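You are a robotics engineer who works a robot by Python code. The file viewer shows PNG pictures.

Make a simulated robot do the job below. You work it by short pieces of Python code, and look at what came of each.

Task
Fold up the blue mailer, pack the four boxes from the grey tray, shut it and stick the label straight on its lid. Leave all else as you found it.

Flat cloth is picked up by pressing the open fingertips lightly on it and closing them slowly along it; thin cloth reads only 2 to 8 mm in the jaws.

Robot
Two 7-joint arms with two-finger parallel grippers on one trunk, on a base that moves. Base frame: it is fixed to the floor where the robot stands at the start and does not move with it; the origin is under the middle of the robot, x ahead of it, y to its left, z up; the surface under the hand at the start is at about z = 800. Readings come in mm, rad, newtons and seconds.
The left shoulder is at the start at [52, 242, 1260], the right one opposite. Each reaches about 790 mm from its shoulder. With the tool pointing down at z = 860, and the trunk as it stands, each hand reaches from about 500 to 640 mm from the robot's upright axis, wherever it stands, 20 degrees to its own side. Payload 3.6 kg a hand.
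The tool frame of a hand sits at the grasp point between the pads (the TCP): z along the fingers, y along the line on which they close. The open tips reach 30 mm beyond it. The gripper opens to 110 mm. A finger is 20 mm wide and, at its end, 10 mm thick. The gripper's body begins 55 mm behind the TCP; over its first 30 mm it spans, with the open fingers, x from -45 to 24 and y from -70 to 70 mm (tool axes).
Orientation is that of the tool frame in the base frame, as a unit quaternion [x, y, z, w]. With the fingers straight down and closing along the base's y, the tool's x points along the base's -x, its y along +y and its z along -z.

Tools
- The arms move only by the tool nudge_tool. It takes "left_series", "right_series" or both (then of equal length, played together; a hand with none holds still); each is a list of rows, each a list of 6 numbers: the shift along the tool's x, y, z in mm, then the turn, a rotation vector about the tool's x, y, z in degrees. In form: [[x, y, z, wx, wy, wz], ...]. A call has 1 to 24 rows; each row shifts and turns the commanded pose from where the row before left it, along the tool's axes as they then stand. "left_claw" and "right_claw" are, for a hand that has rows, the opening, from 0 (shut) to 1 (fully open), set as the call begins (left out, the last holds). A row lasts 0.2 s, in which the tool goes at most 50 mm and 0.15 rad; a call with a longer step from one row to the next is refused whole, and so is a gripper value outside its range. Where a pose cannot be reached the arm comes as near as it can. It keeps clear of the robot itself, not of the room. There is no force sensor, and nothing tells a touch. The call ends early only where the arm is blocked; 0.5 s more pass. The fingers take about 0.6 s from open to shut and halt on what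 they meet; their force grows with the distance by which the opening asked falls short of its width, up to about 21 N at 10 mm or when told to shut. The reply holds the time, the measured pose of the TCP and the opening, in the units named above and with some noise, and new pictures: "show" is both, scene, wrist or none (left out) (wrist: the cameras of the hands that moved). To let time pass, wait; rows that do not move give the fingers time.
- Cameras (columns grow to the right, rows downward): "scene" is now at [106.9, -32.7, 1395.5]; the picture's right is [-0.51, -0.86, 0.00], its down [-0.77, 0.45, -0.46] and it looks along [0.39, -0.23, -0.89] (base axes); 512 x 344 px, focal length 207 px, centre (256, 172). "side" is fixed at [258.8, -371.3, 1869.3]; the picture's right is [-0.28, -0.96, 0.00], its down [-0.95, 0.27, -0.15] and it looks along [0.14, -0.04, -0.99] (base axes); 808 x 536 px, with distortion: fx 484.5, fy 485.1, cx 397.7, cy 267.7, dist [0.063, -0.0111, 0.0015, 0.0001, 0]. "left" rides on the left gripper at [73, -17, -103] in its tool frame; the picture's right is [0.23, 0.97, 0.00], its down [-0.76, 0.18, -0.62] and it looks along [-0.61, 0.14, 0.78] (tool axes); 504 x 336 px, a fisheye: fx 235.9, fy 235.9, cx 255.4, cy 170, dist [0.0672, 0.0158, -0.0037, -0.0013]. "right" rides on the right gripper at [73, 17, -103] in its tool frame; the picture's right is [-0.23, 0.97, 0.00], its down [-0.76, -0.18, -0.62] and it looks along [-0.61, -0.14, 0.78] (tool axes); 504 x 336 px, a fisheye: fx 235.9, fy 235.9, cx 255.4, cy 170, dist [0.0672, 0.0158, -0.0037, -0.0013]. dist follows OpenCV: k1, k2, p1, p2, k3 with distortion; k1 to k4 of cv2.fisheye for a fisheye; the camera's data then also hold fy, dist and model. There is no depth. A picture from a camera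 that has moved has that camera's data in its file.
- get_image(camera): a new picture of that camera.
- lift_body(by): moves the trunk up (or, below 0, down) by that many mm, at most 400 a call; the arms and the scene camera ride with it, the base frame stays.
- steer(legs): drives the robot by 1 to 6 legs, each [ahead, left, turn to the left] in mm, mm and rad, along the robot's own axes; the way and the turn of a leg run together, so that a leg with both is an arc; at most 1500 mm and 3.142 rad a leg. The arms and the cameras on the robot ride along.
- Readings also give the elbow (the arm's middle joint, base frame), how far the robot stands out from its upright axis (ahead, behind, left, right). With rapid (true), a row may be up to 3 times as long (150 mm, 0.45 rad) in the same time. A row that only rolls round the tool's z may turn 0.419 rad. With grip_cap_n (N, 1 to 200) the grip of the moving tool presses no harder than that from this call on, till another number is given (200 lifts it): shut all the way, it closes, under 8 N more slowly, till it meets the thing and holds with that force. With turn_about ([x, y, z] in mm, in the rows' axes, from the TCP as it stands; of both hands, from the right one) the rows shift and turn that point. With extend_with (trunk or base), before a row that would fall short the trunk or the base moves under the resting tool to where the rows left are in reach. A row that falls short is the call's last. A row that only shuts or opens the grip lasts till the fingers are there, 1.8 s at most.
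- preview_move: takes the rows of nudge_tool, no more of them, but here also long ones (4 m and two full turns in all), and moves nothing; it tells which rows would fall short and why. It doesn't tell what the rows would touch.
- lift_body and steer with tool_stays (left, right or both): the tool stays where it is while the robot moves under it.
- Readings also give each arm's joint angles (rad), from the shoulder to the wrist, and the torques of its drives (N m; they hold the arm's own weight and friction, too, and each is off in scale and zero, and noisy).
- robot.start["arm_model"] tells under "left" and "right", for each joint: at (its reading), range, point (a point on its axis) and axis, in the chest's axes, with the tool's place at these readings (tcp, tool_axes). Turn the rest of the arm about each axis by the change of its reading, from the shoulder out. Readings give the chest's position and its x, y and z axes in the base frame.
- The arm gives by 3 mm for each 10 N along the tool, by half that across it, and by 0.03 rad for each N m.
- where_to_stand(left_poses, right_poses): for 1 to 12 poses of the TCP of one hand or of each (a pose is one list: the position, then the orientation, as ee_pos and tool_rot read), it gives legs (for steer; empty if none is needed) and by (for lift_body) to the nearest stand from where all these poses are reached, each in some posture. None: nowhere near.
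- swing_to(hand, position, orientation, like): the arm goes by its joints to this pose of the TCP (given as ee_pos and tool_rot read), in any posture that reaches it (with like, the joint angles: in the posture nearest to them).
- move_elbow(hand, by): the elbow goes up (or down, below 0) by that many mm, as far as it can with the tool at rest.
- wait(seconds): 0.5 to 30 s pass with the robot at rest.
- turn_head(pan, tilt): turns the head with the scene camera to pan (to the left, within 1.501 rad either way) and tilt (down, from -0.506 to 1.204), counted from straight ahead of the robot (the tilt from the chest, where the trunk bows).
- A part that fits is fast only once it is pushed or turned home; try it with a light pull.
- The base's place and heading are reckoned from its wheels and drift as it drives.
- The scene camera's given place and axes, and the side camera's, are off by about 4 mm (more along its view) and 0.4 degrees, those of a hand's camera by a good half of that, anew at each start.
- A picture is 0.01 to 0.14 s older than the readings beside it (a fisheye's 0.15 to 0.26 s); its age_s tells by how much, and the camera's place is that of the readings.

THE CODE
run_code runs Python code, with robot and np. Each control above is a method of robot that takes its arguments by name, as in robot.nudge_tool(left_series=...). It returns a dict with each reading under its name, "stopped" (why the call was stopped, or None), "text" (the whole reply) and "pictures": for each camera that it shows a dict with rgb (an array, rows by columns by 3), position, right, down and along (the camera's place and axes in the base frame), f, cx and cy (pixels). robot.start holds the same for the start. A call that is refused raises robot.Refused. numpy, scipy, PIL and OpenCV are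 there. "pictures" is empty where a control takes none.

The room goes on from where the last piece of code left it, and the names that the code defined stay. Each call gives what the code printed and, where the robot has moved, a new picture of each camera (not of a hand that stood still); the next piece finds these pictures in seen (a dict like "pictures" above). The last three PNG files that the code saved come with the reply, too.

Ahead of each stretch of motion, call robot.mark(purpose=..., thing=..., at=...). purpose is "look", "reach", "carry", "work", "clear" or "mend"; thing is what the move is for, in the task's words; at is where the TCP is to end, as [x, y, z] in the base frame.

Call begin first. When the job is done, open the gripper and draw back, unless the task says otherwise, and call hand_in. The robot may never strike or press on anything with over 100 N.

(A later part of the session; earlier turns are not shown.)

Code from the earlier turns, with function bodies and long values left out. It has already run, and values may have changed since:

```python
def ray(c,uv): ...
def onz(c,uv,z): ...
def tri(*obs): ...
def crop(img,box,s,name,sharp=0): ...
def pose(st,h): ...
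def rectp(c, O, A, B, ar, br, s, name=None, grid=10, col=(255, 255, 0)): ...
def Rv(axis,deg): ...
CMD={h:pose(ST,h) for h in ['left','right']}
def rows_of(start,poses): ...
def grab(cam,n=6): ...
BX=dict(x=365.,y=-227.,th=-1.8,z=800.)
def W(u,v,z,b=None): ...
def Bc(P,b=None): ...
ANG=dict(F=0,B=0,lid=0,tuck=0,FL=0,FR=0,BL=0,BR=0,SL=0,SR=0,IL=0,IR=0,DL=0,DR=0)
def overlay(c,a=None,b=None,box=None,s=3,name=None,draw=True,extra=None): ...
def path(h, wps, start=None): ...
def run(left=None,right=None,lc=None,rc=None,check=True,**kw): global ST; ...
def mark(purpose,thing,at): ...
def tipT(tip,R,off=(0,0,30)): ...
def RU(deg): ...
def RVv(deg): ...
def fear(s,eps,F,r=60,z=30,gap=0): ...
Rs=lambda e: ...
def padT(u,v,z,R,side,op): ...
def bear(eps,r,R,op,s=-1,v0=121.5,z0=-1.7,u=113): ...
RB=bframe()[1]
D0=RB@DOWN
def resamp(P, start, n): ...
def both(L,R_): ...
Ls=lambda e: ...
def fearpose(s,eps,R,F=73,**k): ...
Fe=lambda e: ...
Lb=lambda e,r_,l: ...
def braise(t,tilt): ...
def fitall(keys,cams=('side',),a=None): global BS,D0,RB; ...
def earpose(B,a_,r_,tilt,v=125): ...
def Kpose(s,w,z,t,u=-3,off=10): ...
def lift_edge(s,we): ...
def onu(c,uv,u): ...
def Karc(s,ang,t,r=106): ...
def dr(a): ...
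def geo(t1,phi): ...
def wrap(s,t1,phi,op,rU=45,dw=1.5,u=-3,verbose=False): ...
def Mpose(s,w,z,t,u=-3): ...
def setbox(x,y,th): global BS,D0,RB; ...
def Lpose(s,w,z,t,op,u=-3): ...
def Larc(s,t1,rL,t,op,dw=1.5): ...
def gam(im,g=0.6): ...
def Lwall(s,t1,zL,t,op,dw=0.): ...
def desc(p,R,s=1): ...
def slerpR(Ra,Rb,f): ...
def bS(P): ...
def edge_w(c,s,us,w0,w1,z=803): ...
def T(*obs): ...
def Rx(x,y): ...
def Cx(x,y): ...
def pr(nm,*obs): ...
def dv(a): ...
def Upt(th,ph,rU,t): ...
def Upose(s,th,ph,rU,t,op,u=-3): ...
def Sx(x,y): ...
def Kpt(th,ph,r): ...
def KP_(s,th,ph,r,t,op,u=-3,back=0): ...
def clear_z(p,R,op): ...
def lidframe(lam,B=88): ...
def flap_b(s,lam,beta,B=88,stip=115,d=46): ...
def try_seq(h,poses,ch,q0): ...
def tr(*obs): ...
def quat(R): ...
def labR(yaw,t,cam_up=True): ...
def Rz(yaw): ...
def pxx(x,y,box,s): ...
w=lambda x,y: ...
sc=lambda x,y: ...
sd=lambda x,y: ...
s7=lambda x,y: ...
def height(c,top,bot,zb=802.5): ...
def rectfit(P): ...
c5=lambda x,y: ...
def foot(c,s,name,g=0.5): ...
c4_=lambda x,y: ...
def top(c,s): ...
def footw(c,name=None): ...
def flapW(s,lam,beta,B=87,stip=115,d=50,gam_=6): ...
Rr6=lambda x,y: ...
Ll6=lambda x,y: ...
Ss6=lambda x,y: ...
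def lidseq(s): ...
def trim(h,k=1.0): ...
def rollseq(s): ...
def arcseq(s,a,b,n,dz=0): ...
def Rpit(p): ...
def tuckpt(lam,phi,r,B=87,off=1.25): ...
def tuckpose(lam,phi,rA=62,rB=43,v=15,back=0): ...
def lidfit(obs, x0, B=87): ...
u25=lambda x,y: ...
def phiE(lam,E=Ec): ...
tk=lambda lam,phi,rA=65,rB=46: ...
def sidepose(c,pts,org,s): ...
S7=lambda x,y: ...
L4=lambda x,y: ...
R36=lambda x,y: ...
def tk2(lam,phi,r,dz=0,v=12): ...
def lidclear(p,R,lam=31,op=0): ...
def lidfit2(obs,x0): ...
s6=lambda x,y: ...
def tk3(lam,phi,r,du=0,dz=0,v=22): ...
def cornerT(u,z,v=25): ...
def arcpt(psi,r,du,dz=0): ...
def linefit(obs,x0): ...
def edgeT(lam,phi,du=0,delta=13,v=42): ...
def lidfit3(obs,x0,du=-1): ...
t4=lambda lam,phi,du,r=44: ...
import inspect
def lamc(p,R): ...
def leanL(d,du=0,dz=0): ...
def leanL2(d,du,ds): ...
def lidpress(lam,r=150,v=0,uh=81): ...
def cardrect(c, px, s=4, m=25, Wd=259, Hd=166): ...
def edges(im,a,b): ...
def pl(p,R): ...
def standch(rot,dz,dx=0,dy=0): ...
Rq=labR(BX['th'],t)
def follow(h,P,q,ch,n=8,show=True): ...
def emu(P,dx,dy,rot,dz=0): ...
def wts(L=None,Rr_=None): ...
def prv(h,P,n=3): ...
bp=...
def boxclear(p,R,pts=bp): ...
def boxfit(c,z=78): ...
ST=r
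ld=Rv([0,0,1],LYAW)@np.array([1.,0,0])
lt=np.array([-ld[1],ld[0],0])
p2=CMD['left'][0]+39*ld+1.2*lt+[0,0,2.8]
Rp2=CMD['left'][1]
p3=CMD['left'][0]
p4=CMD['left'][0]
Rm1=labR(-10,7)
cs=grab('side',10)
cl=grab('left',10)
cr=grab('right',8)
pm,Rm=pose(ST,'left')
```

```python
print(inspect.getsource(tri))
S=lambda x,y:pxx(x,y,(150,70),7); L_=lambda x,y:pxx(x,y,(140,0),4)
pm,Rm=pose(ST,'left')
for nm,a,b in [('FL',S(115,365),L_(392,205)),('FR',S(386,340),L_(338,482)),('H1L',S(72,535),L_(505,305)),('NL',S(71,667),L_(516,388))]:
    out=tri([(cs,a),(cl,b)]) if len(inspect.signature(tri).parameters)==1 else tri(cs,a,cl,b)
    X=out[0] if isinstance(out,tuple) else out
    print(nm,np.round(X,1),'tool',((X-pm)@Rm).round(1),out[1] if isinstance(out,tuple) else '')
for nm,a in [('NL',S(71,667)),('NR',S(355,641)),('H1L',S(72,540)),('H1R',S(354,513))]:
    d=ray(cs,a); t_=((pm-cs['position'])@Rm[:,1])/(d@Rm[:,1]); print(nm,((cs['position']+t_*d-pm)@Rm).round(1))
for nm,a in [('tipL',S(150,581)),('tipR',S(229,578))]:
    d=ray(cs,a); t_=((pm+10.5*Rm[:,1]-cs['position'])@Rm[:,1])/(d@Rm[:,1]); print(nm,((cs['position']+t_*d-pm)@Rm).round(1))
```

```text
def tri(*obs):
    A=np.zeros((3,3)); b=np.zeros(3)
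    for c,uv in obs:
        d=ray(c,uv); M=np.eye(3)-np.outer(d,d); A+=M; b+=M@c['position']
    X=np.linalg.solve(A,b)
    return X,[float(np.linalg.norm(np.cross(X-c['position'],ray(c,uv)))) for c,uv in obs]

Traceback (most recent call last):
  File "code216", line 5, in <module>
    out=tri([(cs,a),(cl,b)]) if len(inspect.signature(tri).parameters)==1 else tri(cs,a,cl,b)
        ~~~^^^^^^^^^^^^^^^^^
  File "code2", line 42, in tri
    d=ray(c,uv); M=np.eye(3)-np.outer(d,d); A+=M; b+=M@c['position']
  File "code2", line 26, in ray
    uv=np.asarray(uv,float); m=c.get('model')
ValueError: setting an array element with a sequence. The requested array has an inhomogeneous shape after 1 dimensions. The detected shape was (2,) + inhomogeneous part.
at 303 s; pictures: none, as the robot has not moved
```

```python
for nm,a,b in [('FL',S(115,365),L_(392,205)),('FR',S(386,340),L_(338,482)),('H1L',S(72,535),L_(505,305)),('NL',S(71,667),L_(516,388))]:
    X,e=tri((cs,a),(cl,b))
    print(nm,np.round(X,1),'tool',((X-pm)@Rm).round(1),np.round(e,1))
for nm,a in [('NL',S(71,667)),('NR',S(355,641)),('H1L',S(72,540)),('H1R',S(354,513))]:
    d=ray(cs,a); t_=((pm-cs['position'])@Rm[:,1])/(d@Rm[:,1]); print(nm,((cs['position']+t_*d-pm)@Rm).round(1))
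for nm,a in [('tipL',S(150,581)),('tipR',S(229,578))]:
    d=ray(cs,a); t_=((pm+10.5*Rm[:,1]-cs['position'])@Rm[:,1])/(d@Rm[:,1]); print(nm,((cs['position']+t_*d-pm)@Rm).round(1))
```

```text
FL [812.6 -47.2 925. ] tool [ 33.3 -21.3 115.1] [4.4 4.4]
FR [ 801.5 -120.5  923.5] tool [-40.8 -22.5 117.2] [2.3 2.3]
H1L [749.5 -35.2 955.6] tool [34.   1.  47.6] [4. 4.]
NL [710.3 -27.7 959.9] tool [34.5  0.3  7.5] [3.5 3.5]
NL [38.5  0.   9.4]
NR [-38.3   0.    9.7]
H1L [38.9 -0.  48.6]
H1R [-38.2  -0.   49.4]
tipL [12.6 10.5 27.4]
tipR [-8.6 10.5 26.2]
at 303 s; pictures: none, as the robot has not moved
```

```python
c_=W(0.35,3.6,0); setbox(c_[0],c_[1],BX['th']+0.43); print(BX,RB[:,0])
print(boxfit(cs)[1])
LT=14; Rq=labR(BX['th']-0.45,LT)
def labpose(u,h,v=-21.5,R=None):
    R=Rq if R is None else R
    return tipT(W(u+3,v,77.5+h),R),R
hov=labpose(-26,42.4+14)
p5,R5=CMD['left']
mark('carry','the label',labpose(-38,15.5)[0])
PL=path('left',[(hov[0]+[12,22,8],slerpR(R5,Rq,0.93),38),(*hov,14)])
print(len(PL))
run(left=PL)
print(ST['left_elbow'])
cs=grab('side',12); cl=grab('left',10); cc=grab('scene',6); cr=grab('right',8)
crop(gam(cl['rgb'],0.7),(100,0,380,230),4,'b.png',0.3)
crop(cs['rgb'],(255,150,425,330),6,'a.png',0.3)
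```

```text
{'x': np.float64(530.2551223328551), 'y': np.float64(-321.69132504537555), 'th': np.float64(9.865), 'z': 801.0} [0.98521417 0.1713273  0.        ]
{'gapL': (np.float64(119.51), np.float64(0.13)), 'gapR': (np.float64(-119.35), np.float64(-0.15)), 'back': (np.float64(81.86), np.float64(0.01)), 'front': (np.float64(-81.92), np.float64(0.04))}
11
left box [-51.5 -22.  141.1] err [ 0.7 -0.6 -0.1] [ 0.4  0.  -0.2] w 0.2 q [ 0.64  0.23 -1.46  1.8   0.2  -2.48  0.99]
[336.4, -93.7, 996.5]
at 306 s; pictures: scene, left, side, b.png, a.png
```

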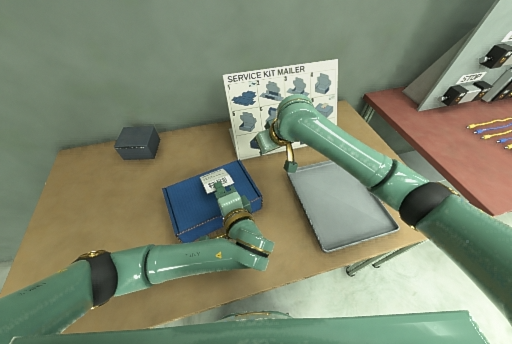

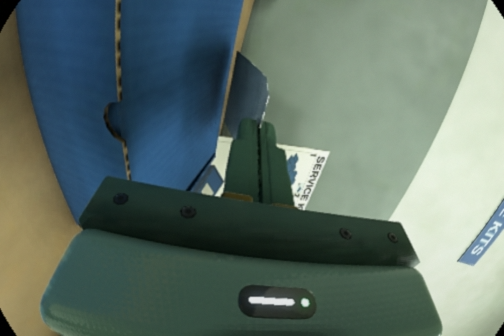

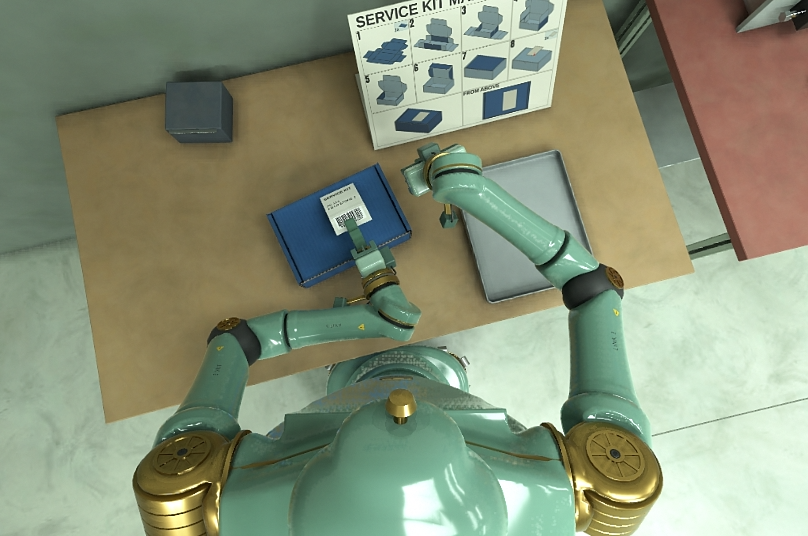

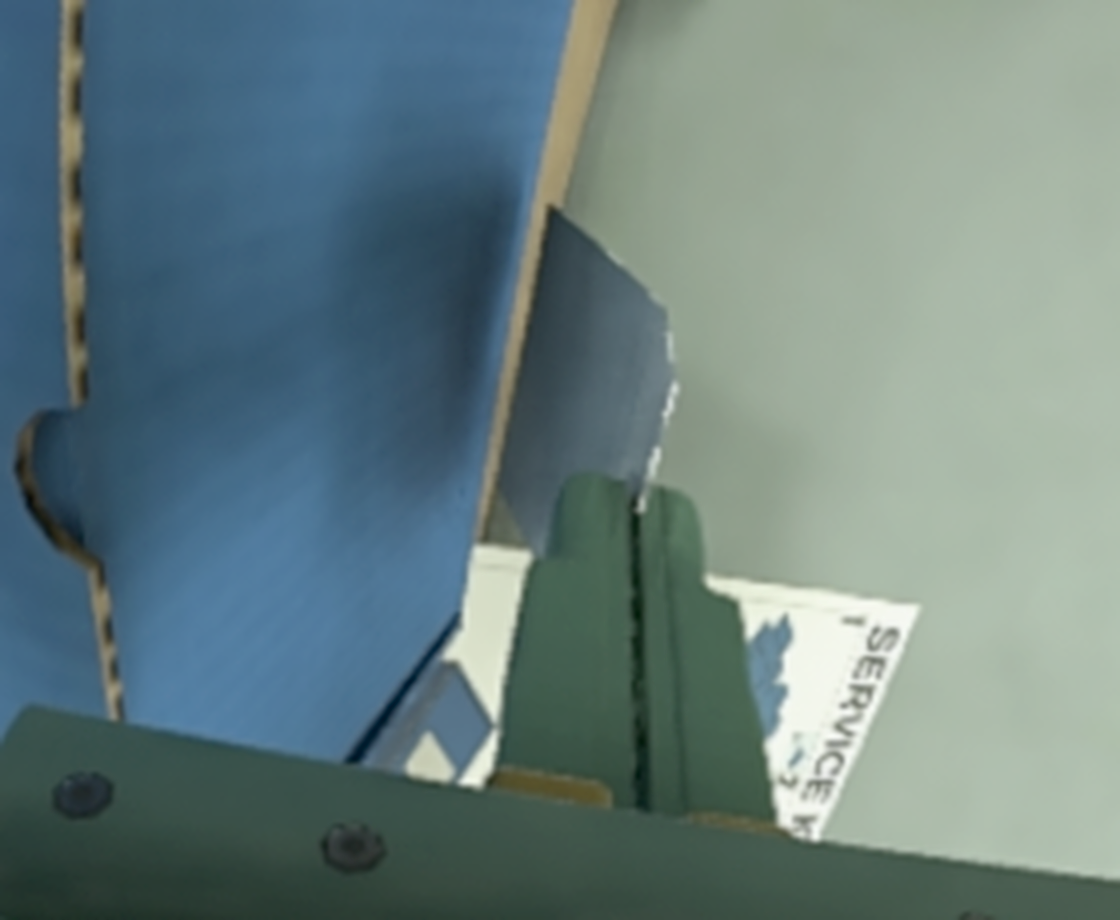

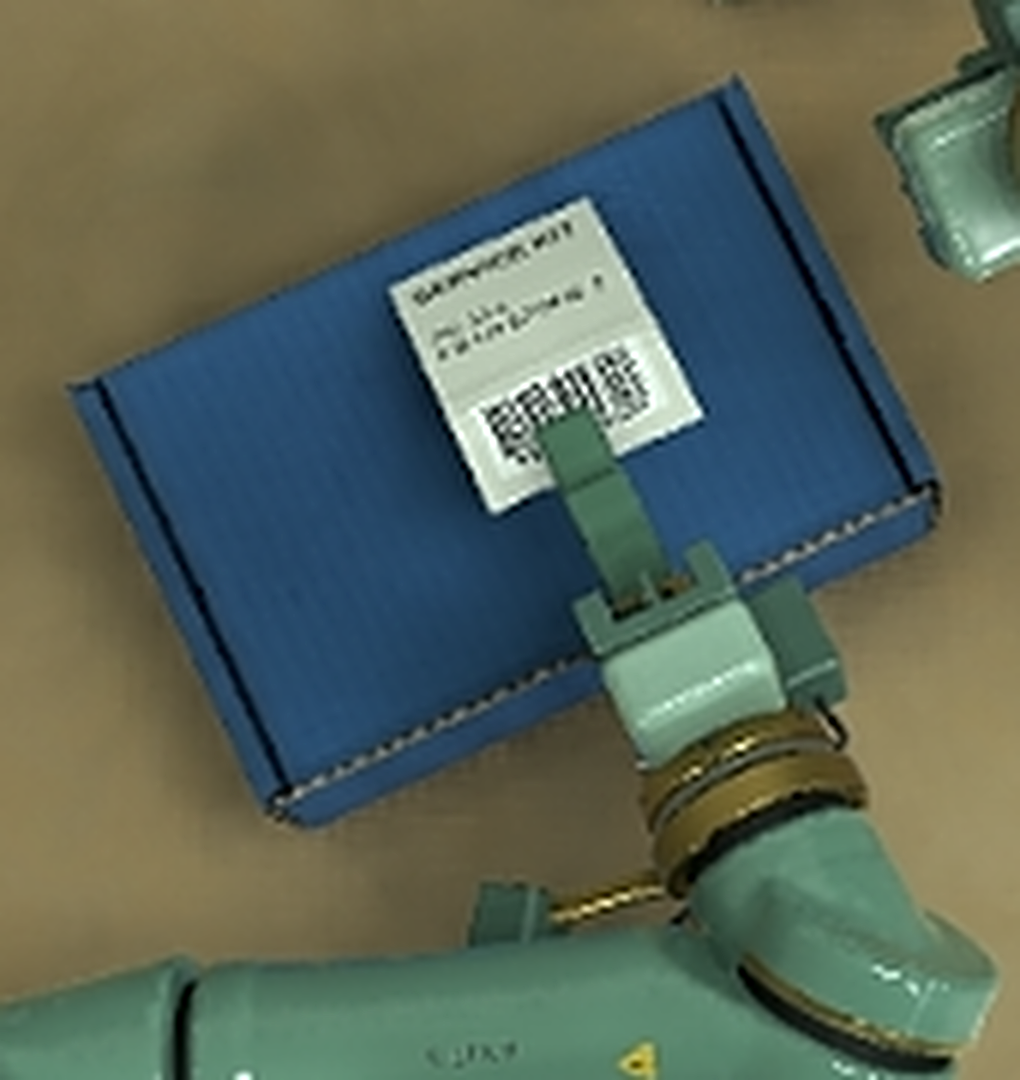

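```python
def labfit(c,zn,zf,un=-42,uf=57,s=5):
    # edges of the white label in the box frame; heights zn (near edge) and zf (far edge)
    def rim(z): 
        im=rectp(c,W(0,0,z),-RB[:,1],RB[:,0],(-40,85),(-80,85),s,grid=0); return im[...,0].astype(float),np.arange(-40,85,1/s),np.arange(85,-80,-1/s)
    def edge(prof,x,x0,w=7):
        m=np.abs(x-x0)<w; d=np.abs(np.gradient(prof))[m]; d=np.clip(d-0.35*d.max(),0,None); return (x[m]*d).sum()/d.sum()
    out={}
    g,a,b=rim(zf); pts=np.array([(v,edge(g[:,np.abs(a-v)<1.5].mean(1),b,uf,4)) for v in np.arange(-10,54,3.)]); k=np.polyfit(pts[:,0]-21.5,pts[:,1],1); out['far u,yaw']=(round(k[1],1),round(np.degrees(k[0]),2))
    e=[edge(g[np.abs(b-(k[1]-5))<2].mean(0),a,x0,4.5) for x0 in (-16.5,59.5)]; out['far v,w']=(round(-np.mean(e),1),round(e[1]-e[0],1))
    g,a,b=rim(zn); pts=np.array([(v,edge(g[:,np.abs(a-v)<1.5].mean(1),b,un,4)) for v in list(np.arange(-11,5,3.))+list(np.arange(38,55,3.))]); k=np.polyfit(pts[:,0]-21.5,pts[:,1],1); out['near u,yaw']=(round(k[1],1),round(np.degrees(k[0]),2))
    e=[edge(g[np.abs(b-(k[1]+5))<2].mean(0),a,x0,4.5) for x0 in (-16.5,59.5)]; out['near v,w']=(round(-np.mean(e),1),round(e[1]-e[0],1))
    return {k:tuple(float(x) for x in v) for k,v in out.items()}
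S=lambda x,y:pxx(x,y,(255,150),6); L_=lambda x,y:pxx(x,y,(100,0),4)
for nm,a,b in [('FL',S(389,287),L_(551,205)),('FR',S(588,197),L_(497,487)),('NL',S(492,517),L_(678,388))]:
    X,e=tri((cs,a),(cl,b)); print(nm,Bc(X).round(1),np.round(e,1))
pm,Rm=pose(ST,'left'); print('tip',Bc(pm+30*Rm[:,2]).round(1))
for z in (91,93): print(z,[Bc(onz(cs,S(*p),801+z)).round(1) for p in [(389,287),(588,197)]])
print([Bc(onz(cs,S(*p),801+138)).round(1) for p in [(492,517),(706,418)]])
print(labfit(cs,138,92,-43,57))
print(boxfit(cs)[1])
ANG['lid']=91; ANG['tuck']=90
overlay(dict(cl,rgb=gam(cl['rgb'],0.7)),box=(80,0,300,200),s=5,name='b.png')
```

```text
FL [61.7 10.3 89.3] [3.8 3.8]
FR [ 59.8 -64.9  89.7] [3.4 3.4]
NL [-40.6  12.5 139. ] [3. 3.]
tip [-22.4 -22.3 133.9]
91 [array([62.1, 13.9, 91. ]), array([ 61.3, -61.9,  91. ])]
93 [array([61.4, 13.9, 93. ]), array([ 60.6, -61.8,  93. ])]
[array([-39.2,  15.4, 138. ]), array([-39.9, -61.8, 138. ])]
{'far u,yaw': (58.1, 1.21), 'far v,w': (-23.6, 76.8), 'near u,yaw': (-39.3, -0.22), 'near v,w': (-23.0, 76.5)}
{'gapL': (np.float64(119.47), np.float64(0.12)), 'gapR': (np.float64(-119.34), np.float64(-0.13)), 'back': (np.float64(81.88), np.float64(0.01)), 'front': (np.float64(-81.39), np.float64(-0.04))}
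at 306 s; pictures: b.png
```

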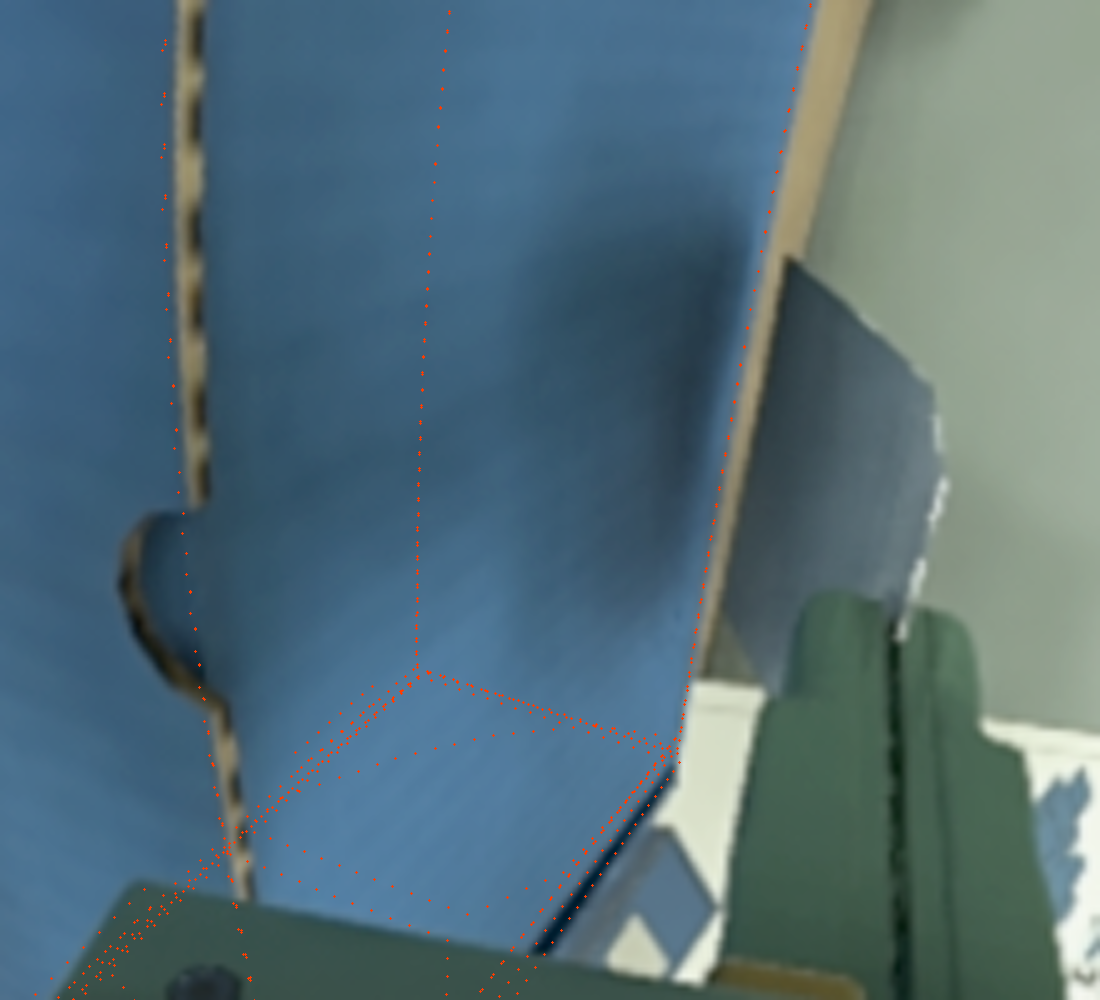

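```python
Rq2=Rv([0,0,1],0.4)@CMD['left'][1]
tipm=Bc(pm+30*Rm[:,2]); tipc=Bc(CMD['left'][0]+30*CMD['left'][1][:,2]); dl=tipc-tipm; print(dl)
vq=tipm[1]+1.7
def lp(u,z,R=None,v=None):
    R=Rq2 if R is None else R
    return tipT(W(*(np.array([u,vq if v is None else v,z])+dl)),R),R
mark('carry','the label',lp(-38.6,93)[0])
run(left=path('left',[(*lp(-27,129),7),(*lp(-27.3,121.7),8),(*lp(-33.5,111),7),(*lp(-37.3,101),6),(*lp(-38.6,93.5),5)]))
cs=grab('side',12); cl=grab('left',10); cr=grab('right',8)
pm,Rm=pose(ST,'left'); print('tip',Bc(pm+30*Rm[:,2]).round(1),ST['left_elbow'])
print(labfit(cs,98,79,-55.5,57))
crop(gam(cl['rgb'],0.7),(160,0,340,180),5,'b.png',0.3)
rectp(cs,W(0,0,79),-RB[:,1],RB[:,0],(-140,140),(-100,100),4,name='a.png',grid=20)
```

```text
[-0.62377901  0.77433032  0.04198941]
left box [-66.4 -18.7 102.8] err [1.7 1.4 2. ] [ 0.3 -0.1 -0.3] w 0.2 q [ 0.58  0.2  -1.51  1.69  0.13 -2.43  1.05]
tip [-37.3 -18.9  95.6] [321.3, -97.5, 985.8]
{'far u,yaw': (59.9, 0.08), 'far v,w': (-20.6, 76.3), 'near u,yaw': (-52.9, 0.05), 'near v,w': (-20.4, 76.5)}
at 308 s; pictures: scene, left, side, b.png, a.png
```

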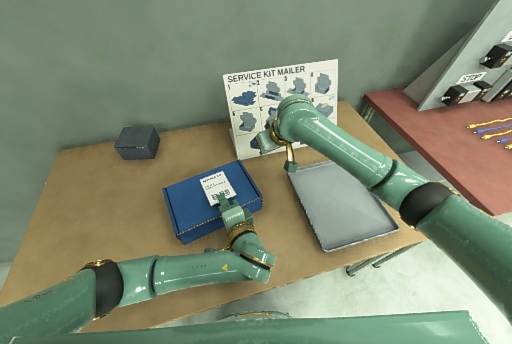

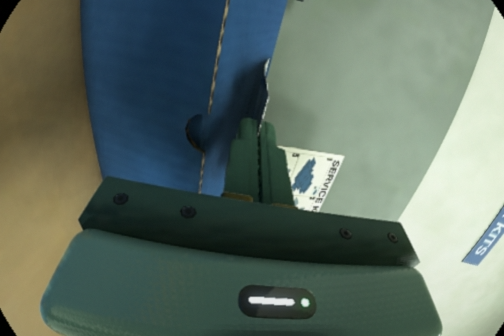

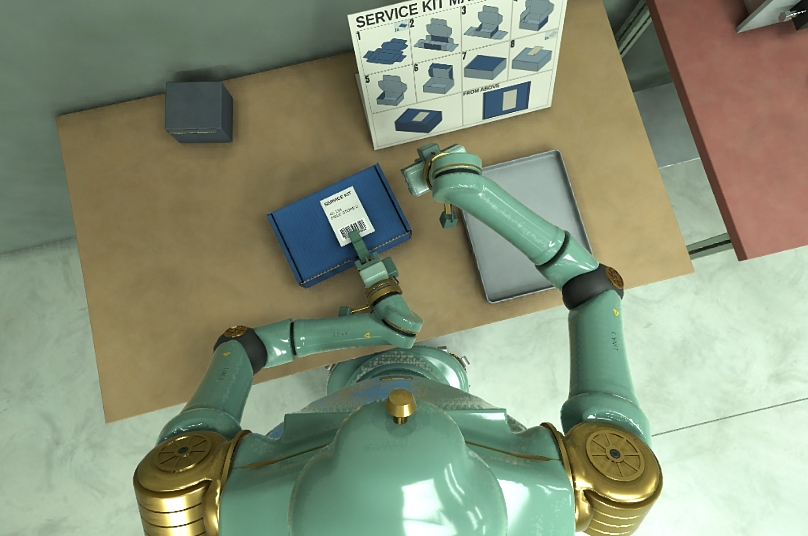

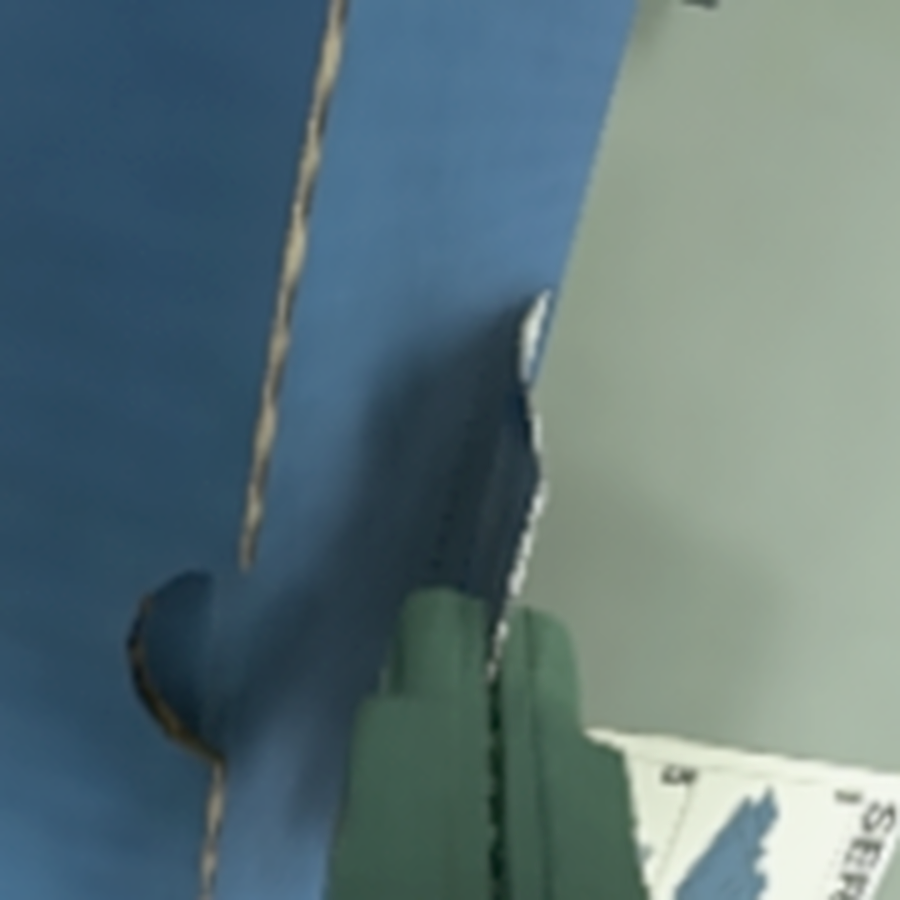

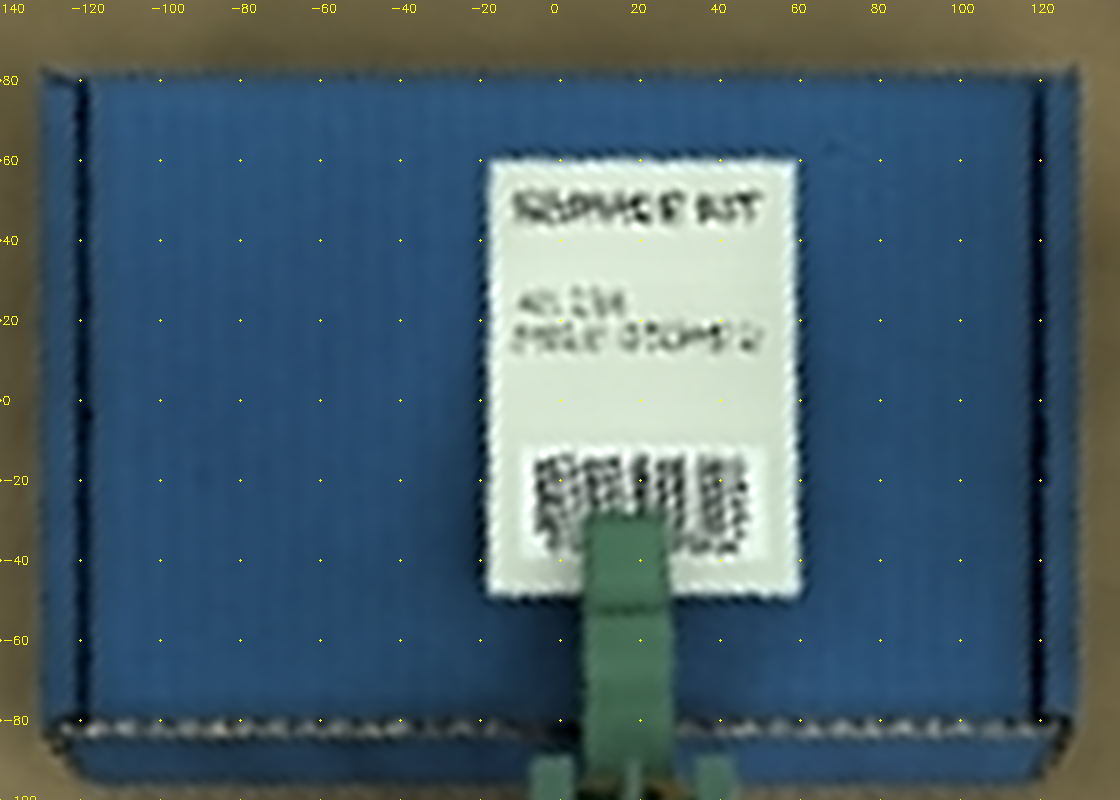

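```python
print(D0.round(3), RB[:,0])
Rd=Rpit(88)
def dab(u,z,v=-20.5): return tipT(W(u,v,z),Rd),Rd
trim('right',0.5)
PRr=path('right',[(tipT(W(36,-60,125),Rpit(82)),Rpit(82),32),(*dab(41,100),22),(*dab(41,84),10),(*dab(41,79),5),(*dab(41,75.5),3.5)])
print(len(PRr),robot.preview_move(right_series=rows_of(CMD['right'],PRr))['text'])
mark('work','press the label down',PRr[-1][0])
run(right=PRr,rc=0.26)
cs=grab('side',8); cl=grab('left',10); cr=grab('right',8)
pr_,Rr_=pose(ST,'right'); print('tip',Bc(pr_+30*Rr_[:,2]).round(1), 'left err',(pose(ST,'left')[0]-CMD['left'][0]).round(1))
crop(gam(cl['rgb'],0.7),(160,0,380,180),5,'b.png',0.3)
crop(cr['rgb'],(80,0,430,240),3,'a.png',0.3)
```

```text
[[-0.985 -0.171  0.   ]
 [-0.171  0.985  0.   ]
 [ 0.     0.    -1.   ]] [0.98521417 0.1713273  0.        ]
12 every row is in reach
right box [ 40.4 -20.4 110.2] err [0.5 0.1 4.7] [-0.1 -0.1  0. ] w 28.8 q [ 1.16 -0.4  -1.08  0.56  1.3  -1.78  0.98]
tip [ 41.5 -20.5  80.2] left err [1.3 1.4 2.3]
at 310 s; pictures: scene, right, side, b.png, a.png
```

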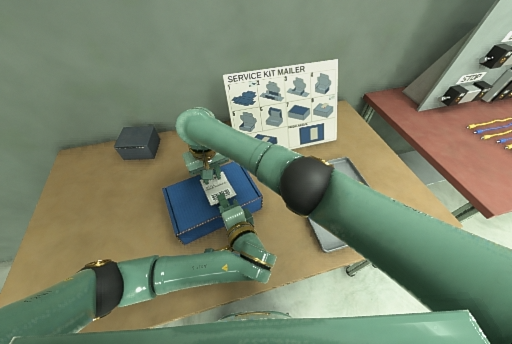

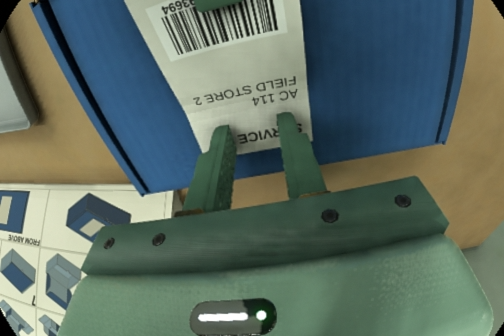

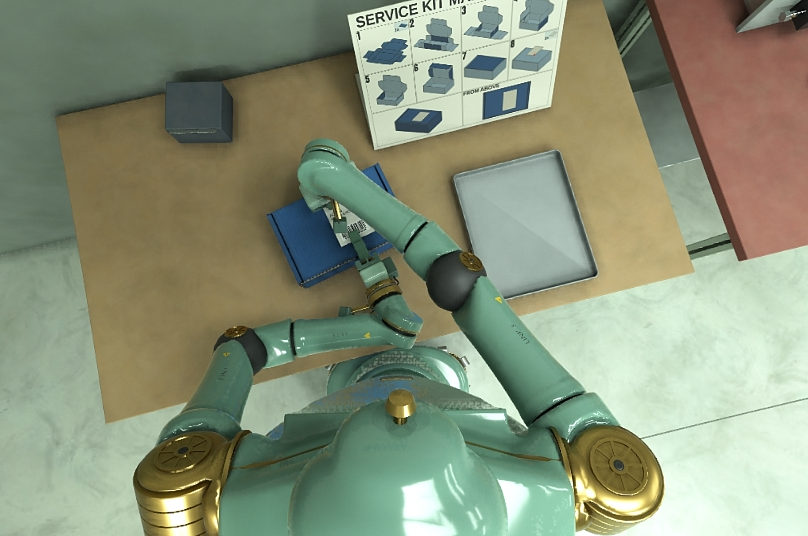

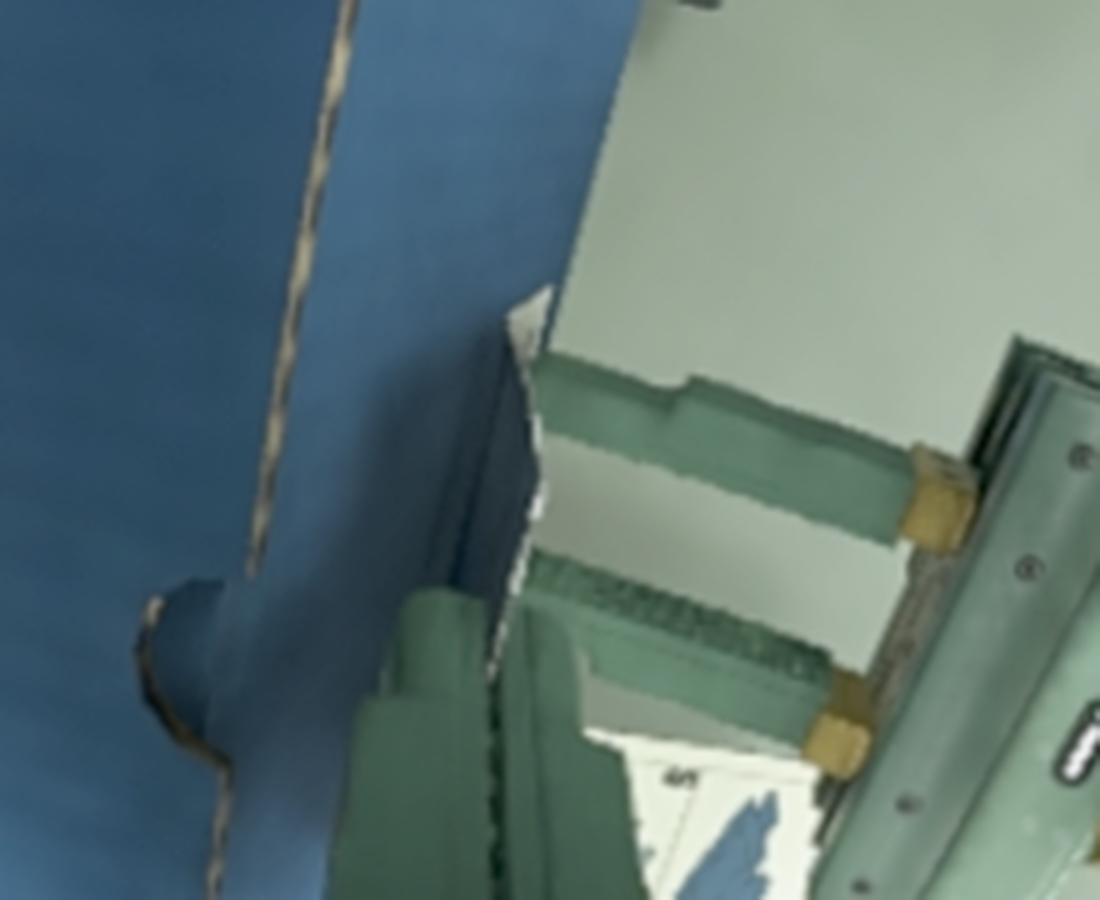

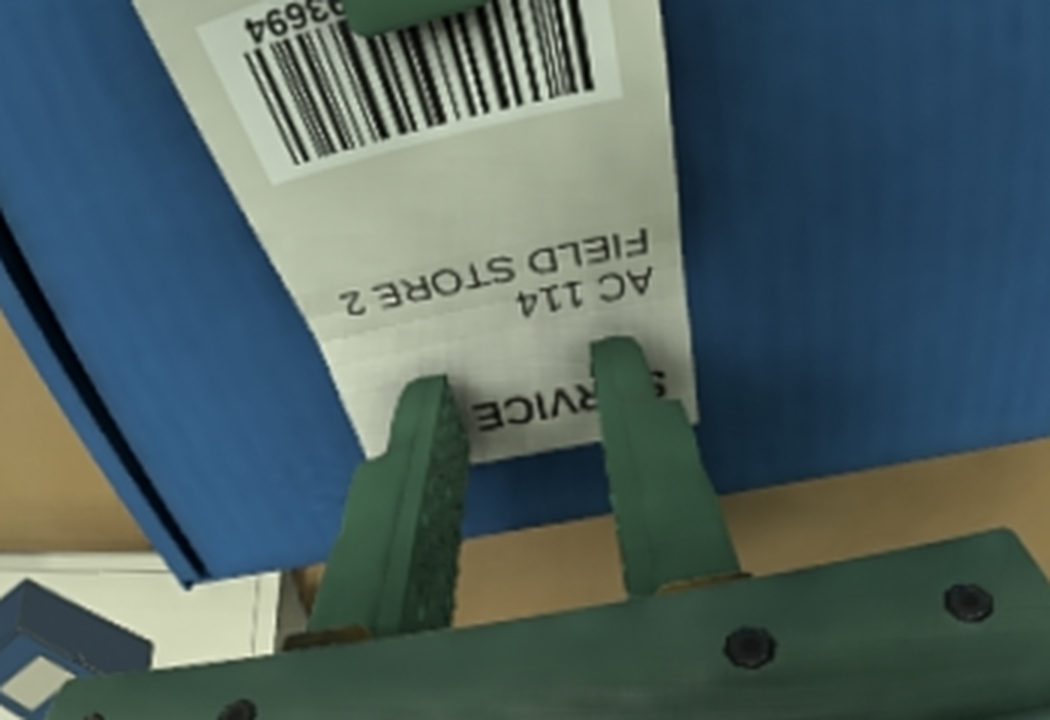

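```python
p6,R6=CMD['left']
Rl=labR(0,20)
out1=(p6-24*R6[:,2],R6); out2=(p6-42*R6[:,2]+RB@[0,12,8],R6); out3=(tipT(W(-85,110,135),Rl),Rl)
PL=[CMD['left']]+path('left',[(*out1,8),(*out2,20),(*out3,35)])
print(len(PL),[boxclear(*a,pts=[q for q in bp if q[2]!=30]) for a in PL])
mark('clear','the label',out3[0])
run(left=PL,lc=0.06)
cs=grab('side',8); cl=grab('left',10); cr=grab('right',8)
print(ST['left_elbow'],(pose(ST,'right')[0]-CMD['right'][0]).round(1))
crop(gam(cl['rgb'],0.7),(60,60,380,300),3,'b.png',0.3)
crop(cr['rgb'],(80,0,430,240),3,'a.png',0.3)
```

```text
10 [np.float64(54.0), np.float64(56.0), np.float64(58.0), np.float64(60.0), np.float64(66.0), np.float64(72.0), np.float64(80.0), np.float64(89.0), np.float64(97.0), np.float64(103.0)]
PREVIEW 0 left hand would fall short: row 8, 9, 10 (row 8: the arm would meet the robot's body; short by 31.0 mm and 0.052 rad; the last pose is in reach with the trunk moved by 50.0 mm; with extend_with the robot looks for a place from which the rows are in reach)
Traceback (most recent call last):
  File "code222", line 7, in <module>
    run(left=PL,lc=0.06)
    ~~~^^^^^^^^^^^^^^^^^
  File "code13", line 31, in run
    if 'every row is in reach' not in t: print('PREVIEW',i,t); raise RuntimeError('preview')
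                                                               ^^^^^^^^^^^^^^^^^^^^^^^^^^^^^
RuntimeError: preview
at 310 s; pictures: scene, side
```

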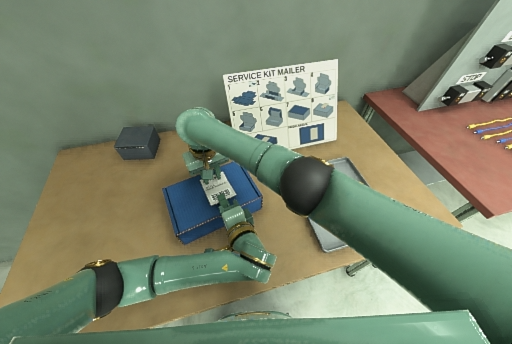

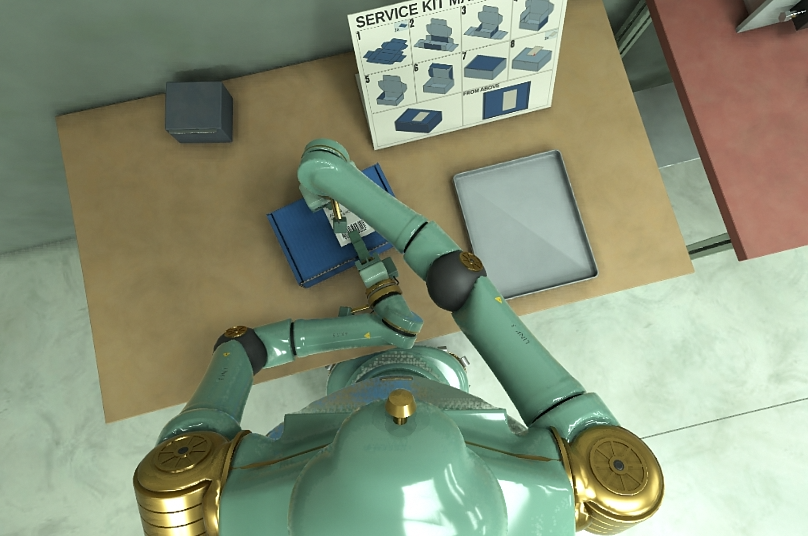

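```python
Rl1=labR(-2,15); Rl=labR(-30,18)
out1=(p6-24*R6[:,2],R6); out2=(tipT(W(-66,30,109),Rl1),Rl1); out3=(tipT(W(-20,190,135),Rl),Rl)
PL=[CMD['left']]+path('left',[(*out1,8),(p6-28*R6[:,2]+RB@[0,12,3],slerpR(R6,Rl1,0.25),14),(*out2,25),(*out3,38)])
print(len(PL),[float(boxclear(*a,pts=[q for q in bp if q[2]!=30])) for a in PL])
mark('clear','the label',out3[0])
run(left=PL,lc=0.06)
cs=grab('side',8); cl=grab('left',10); cr=grab('right',8)
print(ST['left_elbow'],(pose(ST,'right')[0]-CMD['right'][0]).round(1))
crop(gam(cl['rgb'],0.7),(60,60,380,300),3,'b.png',0.3)
crop(cr['rgb'],(80,0,430,240),3,'a.png',0.3)
```

```text
12 [54.0, 56.0, 58.0, 60.0, 64.0, 68.0, 71.0, 60.0, 52.0, 59.0, 78.0, 102.0]
left box [-39.9 208.1 144.3] err [2.  0.2 0. ] [ 0.   0.2 -0.2] w 6.7 q [ 1.16  1.35 -2.29  2.33 -0.73 -1.26  0.93]
[314.4, 183.5, 1198.0] [0.7 0.2 4.7]
at 314 s; pictures: scene, left, side, b.png, a.png
```

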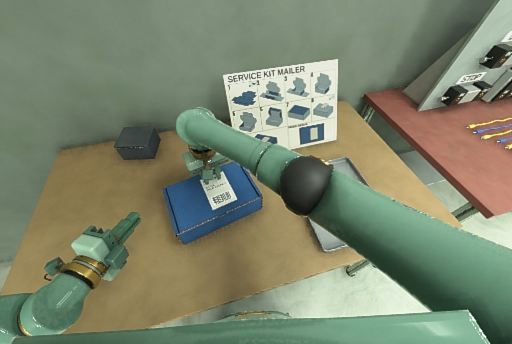

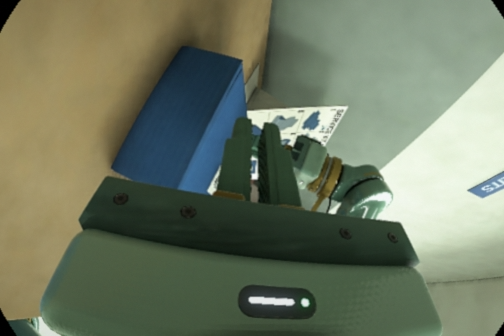

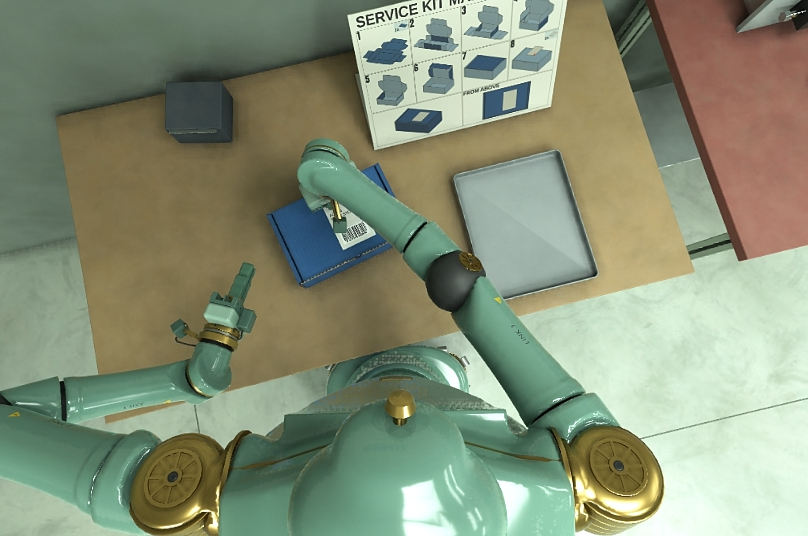

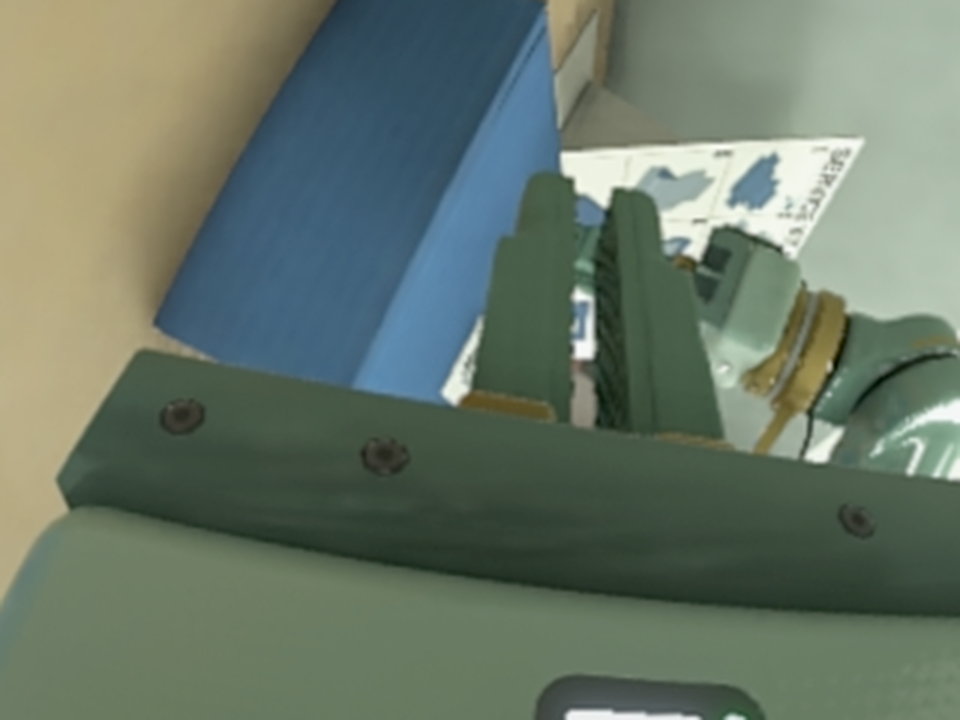

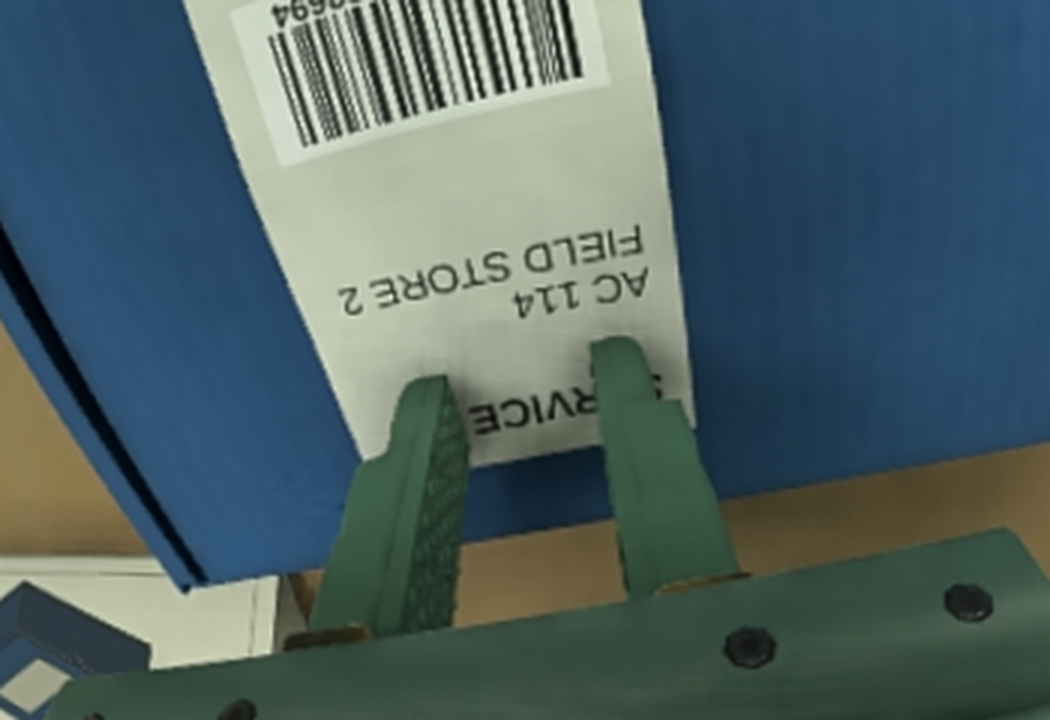

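```python
mark('work','press the label down',dab(-36,74)[0])
P1=path('right',[(*dab(41,85),10),(*dab(22,90),20),(*dab(4,86),20),(*dab(3,79),7),(*dab(3,74.8),4.5)])
run(right=P1)
print('tip',Bc(pose(ST,'right')[0]+30*Rd[:,2]).round(1))
P2=path('right',[(*dab(3,84),10),(*dab(-16,89),20),(*dab(-35,85),20),(*dab(-36,78),7),(*dab(-36,73.8),4.5)])
run(right=P2)
print('tip',Bc(pose(ST,'right')[0]+30*Rd[:,2]).round(1))
cs=grab('side',8); cl=grab('left',10); cr=grab('right',8)
crop(cr['rgb'],(60,0,460,240),3,'a.png',0.3)
```

```text
right box [ -0.  -20.8 109.3] err [-1.9 -0.6  4.5] [-0.1  0.   0.1] w 28.8 q [ 1.02 -0.24 -1.09  0.99  1.35 -2.01  1.24]
tip [  1.  -20.8  79.3]
right box [-38.4 -21.1 106.5] err [-1.3 -0.9  2.7] [-0.2 -0.1  0. ] w 28.7 q [ 0.95 -0.13 -1.13  1.24  1.43 -2.12  1.42]
tip [-37.4 -21.1  76.5]
at 317 s; pictures: scene, right, side, a.png
```

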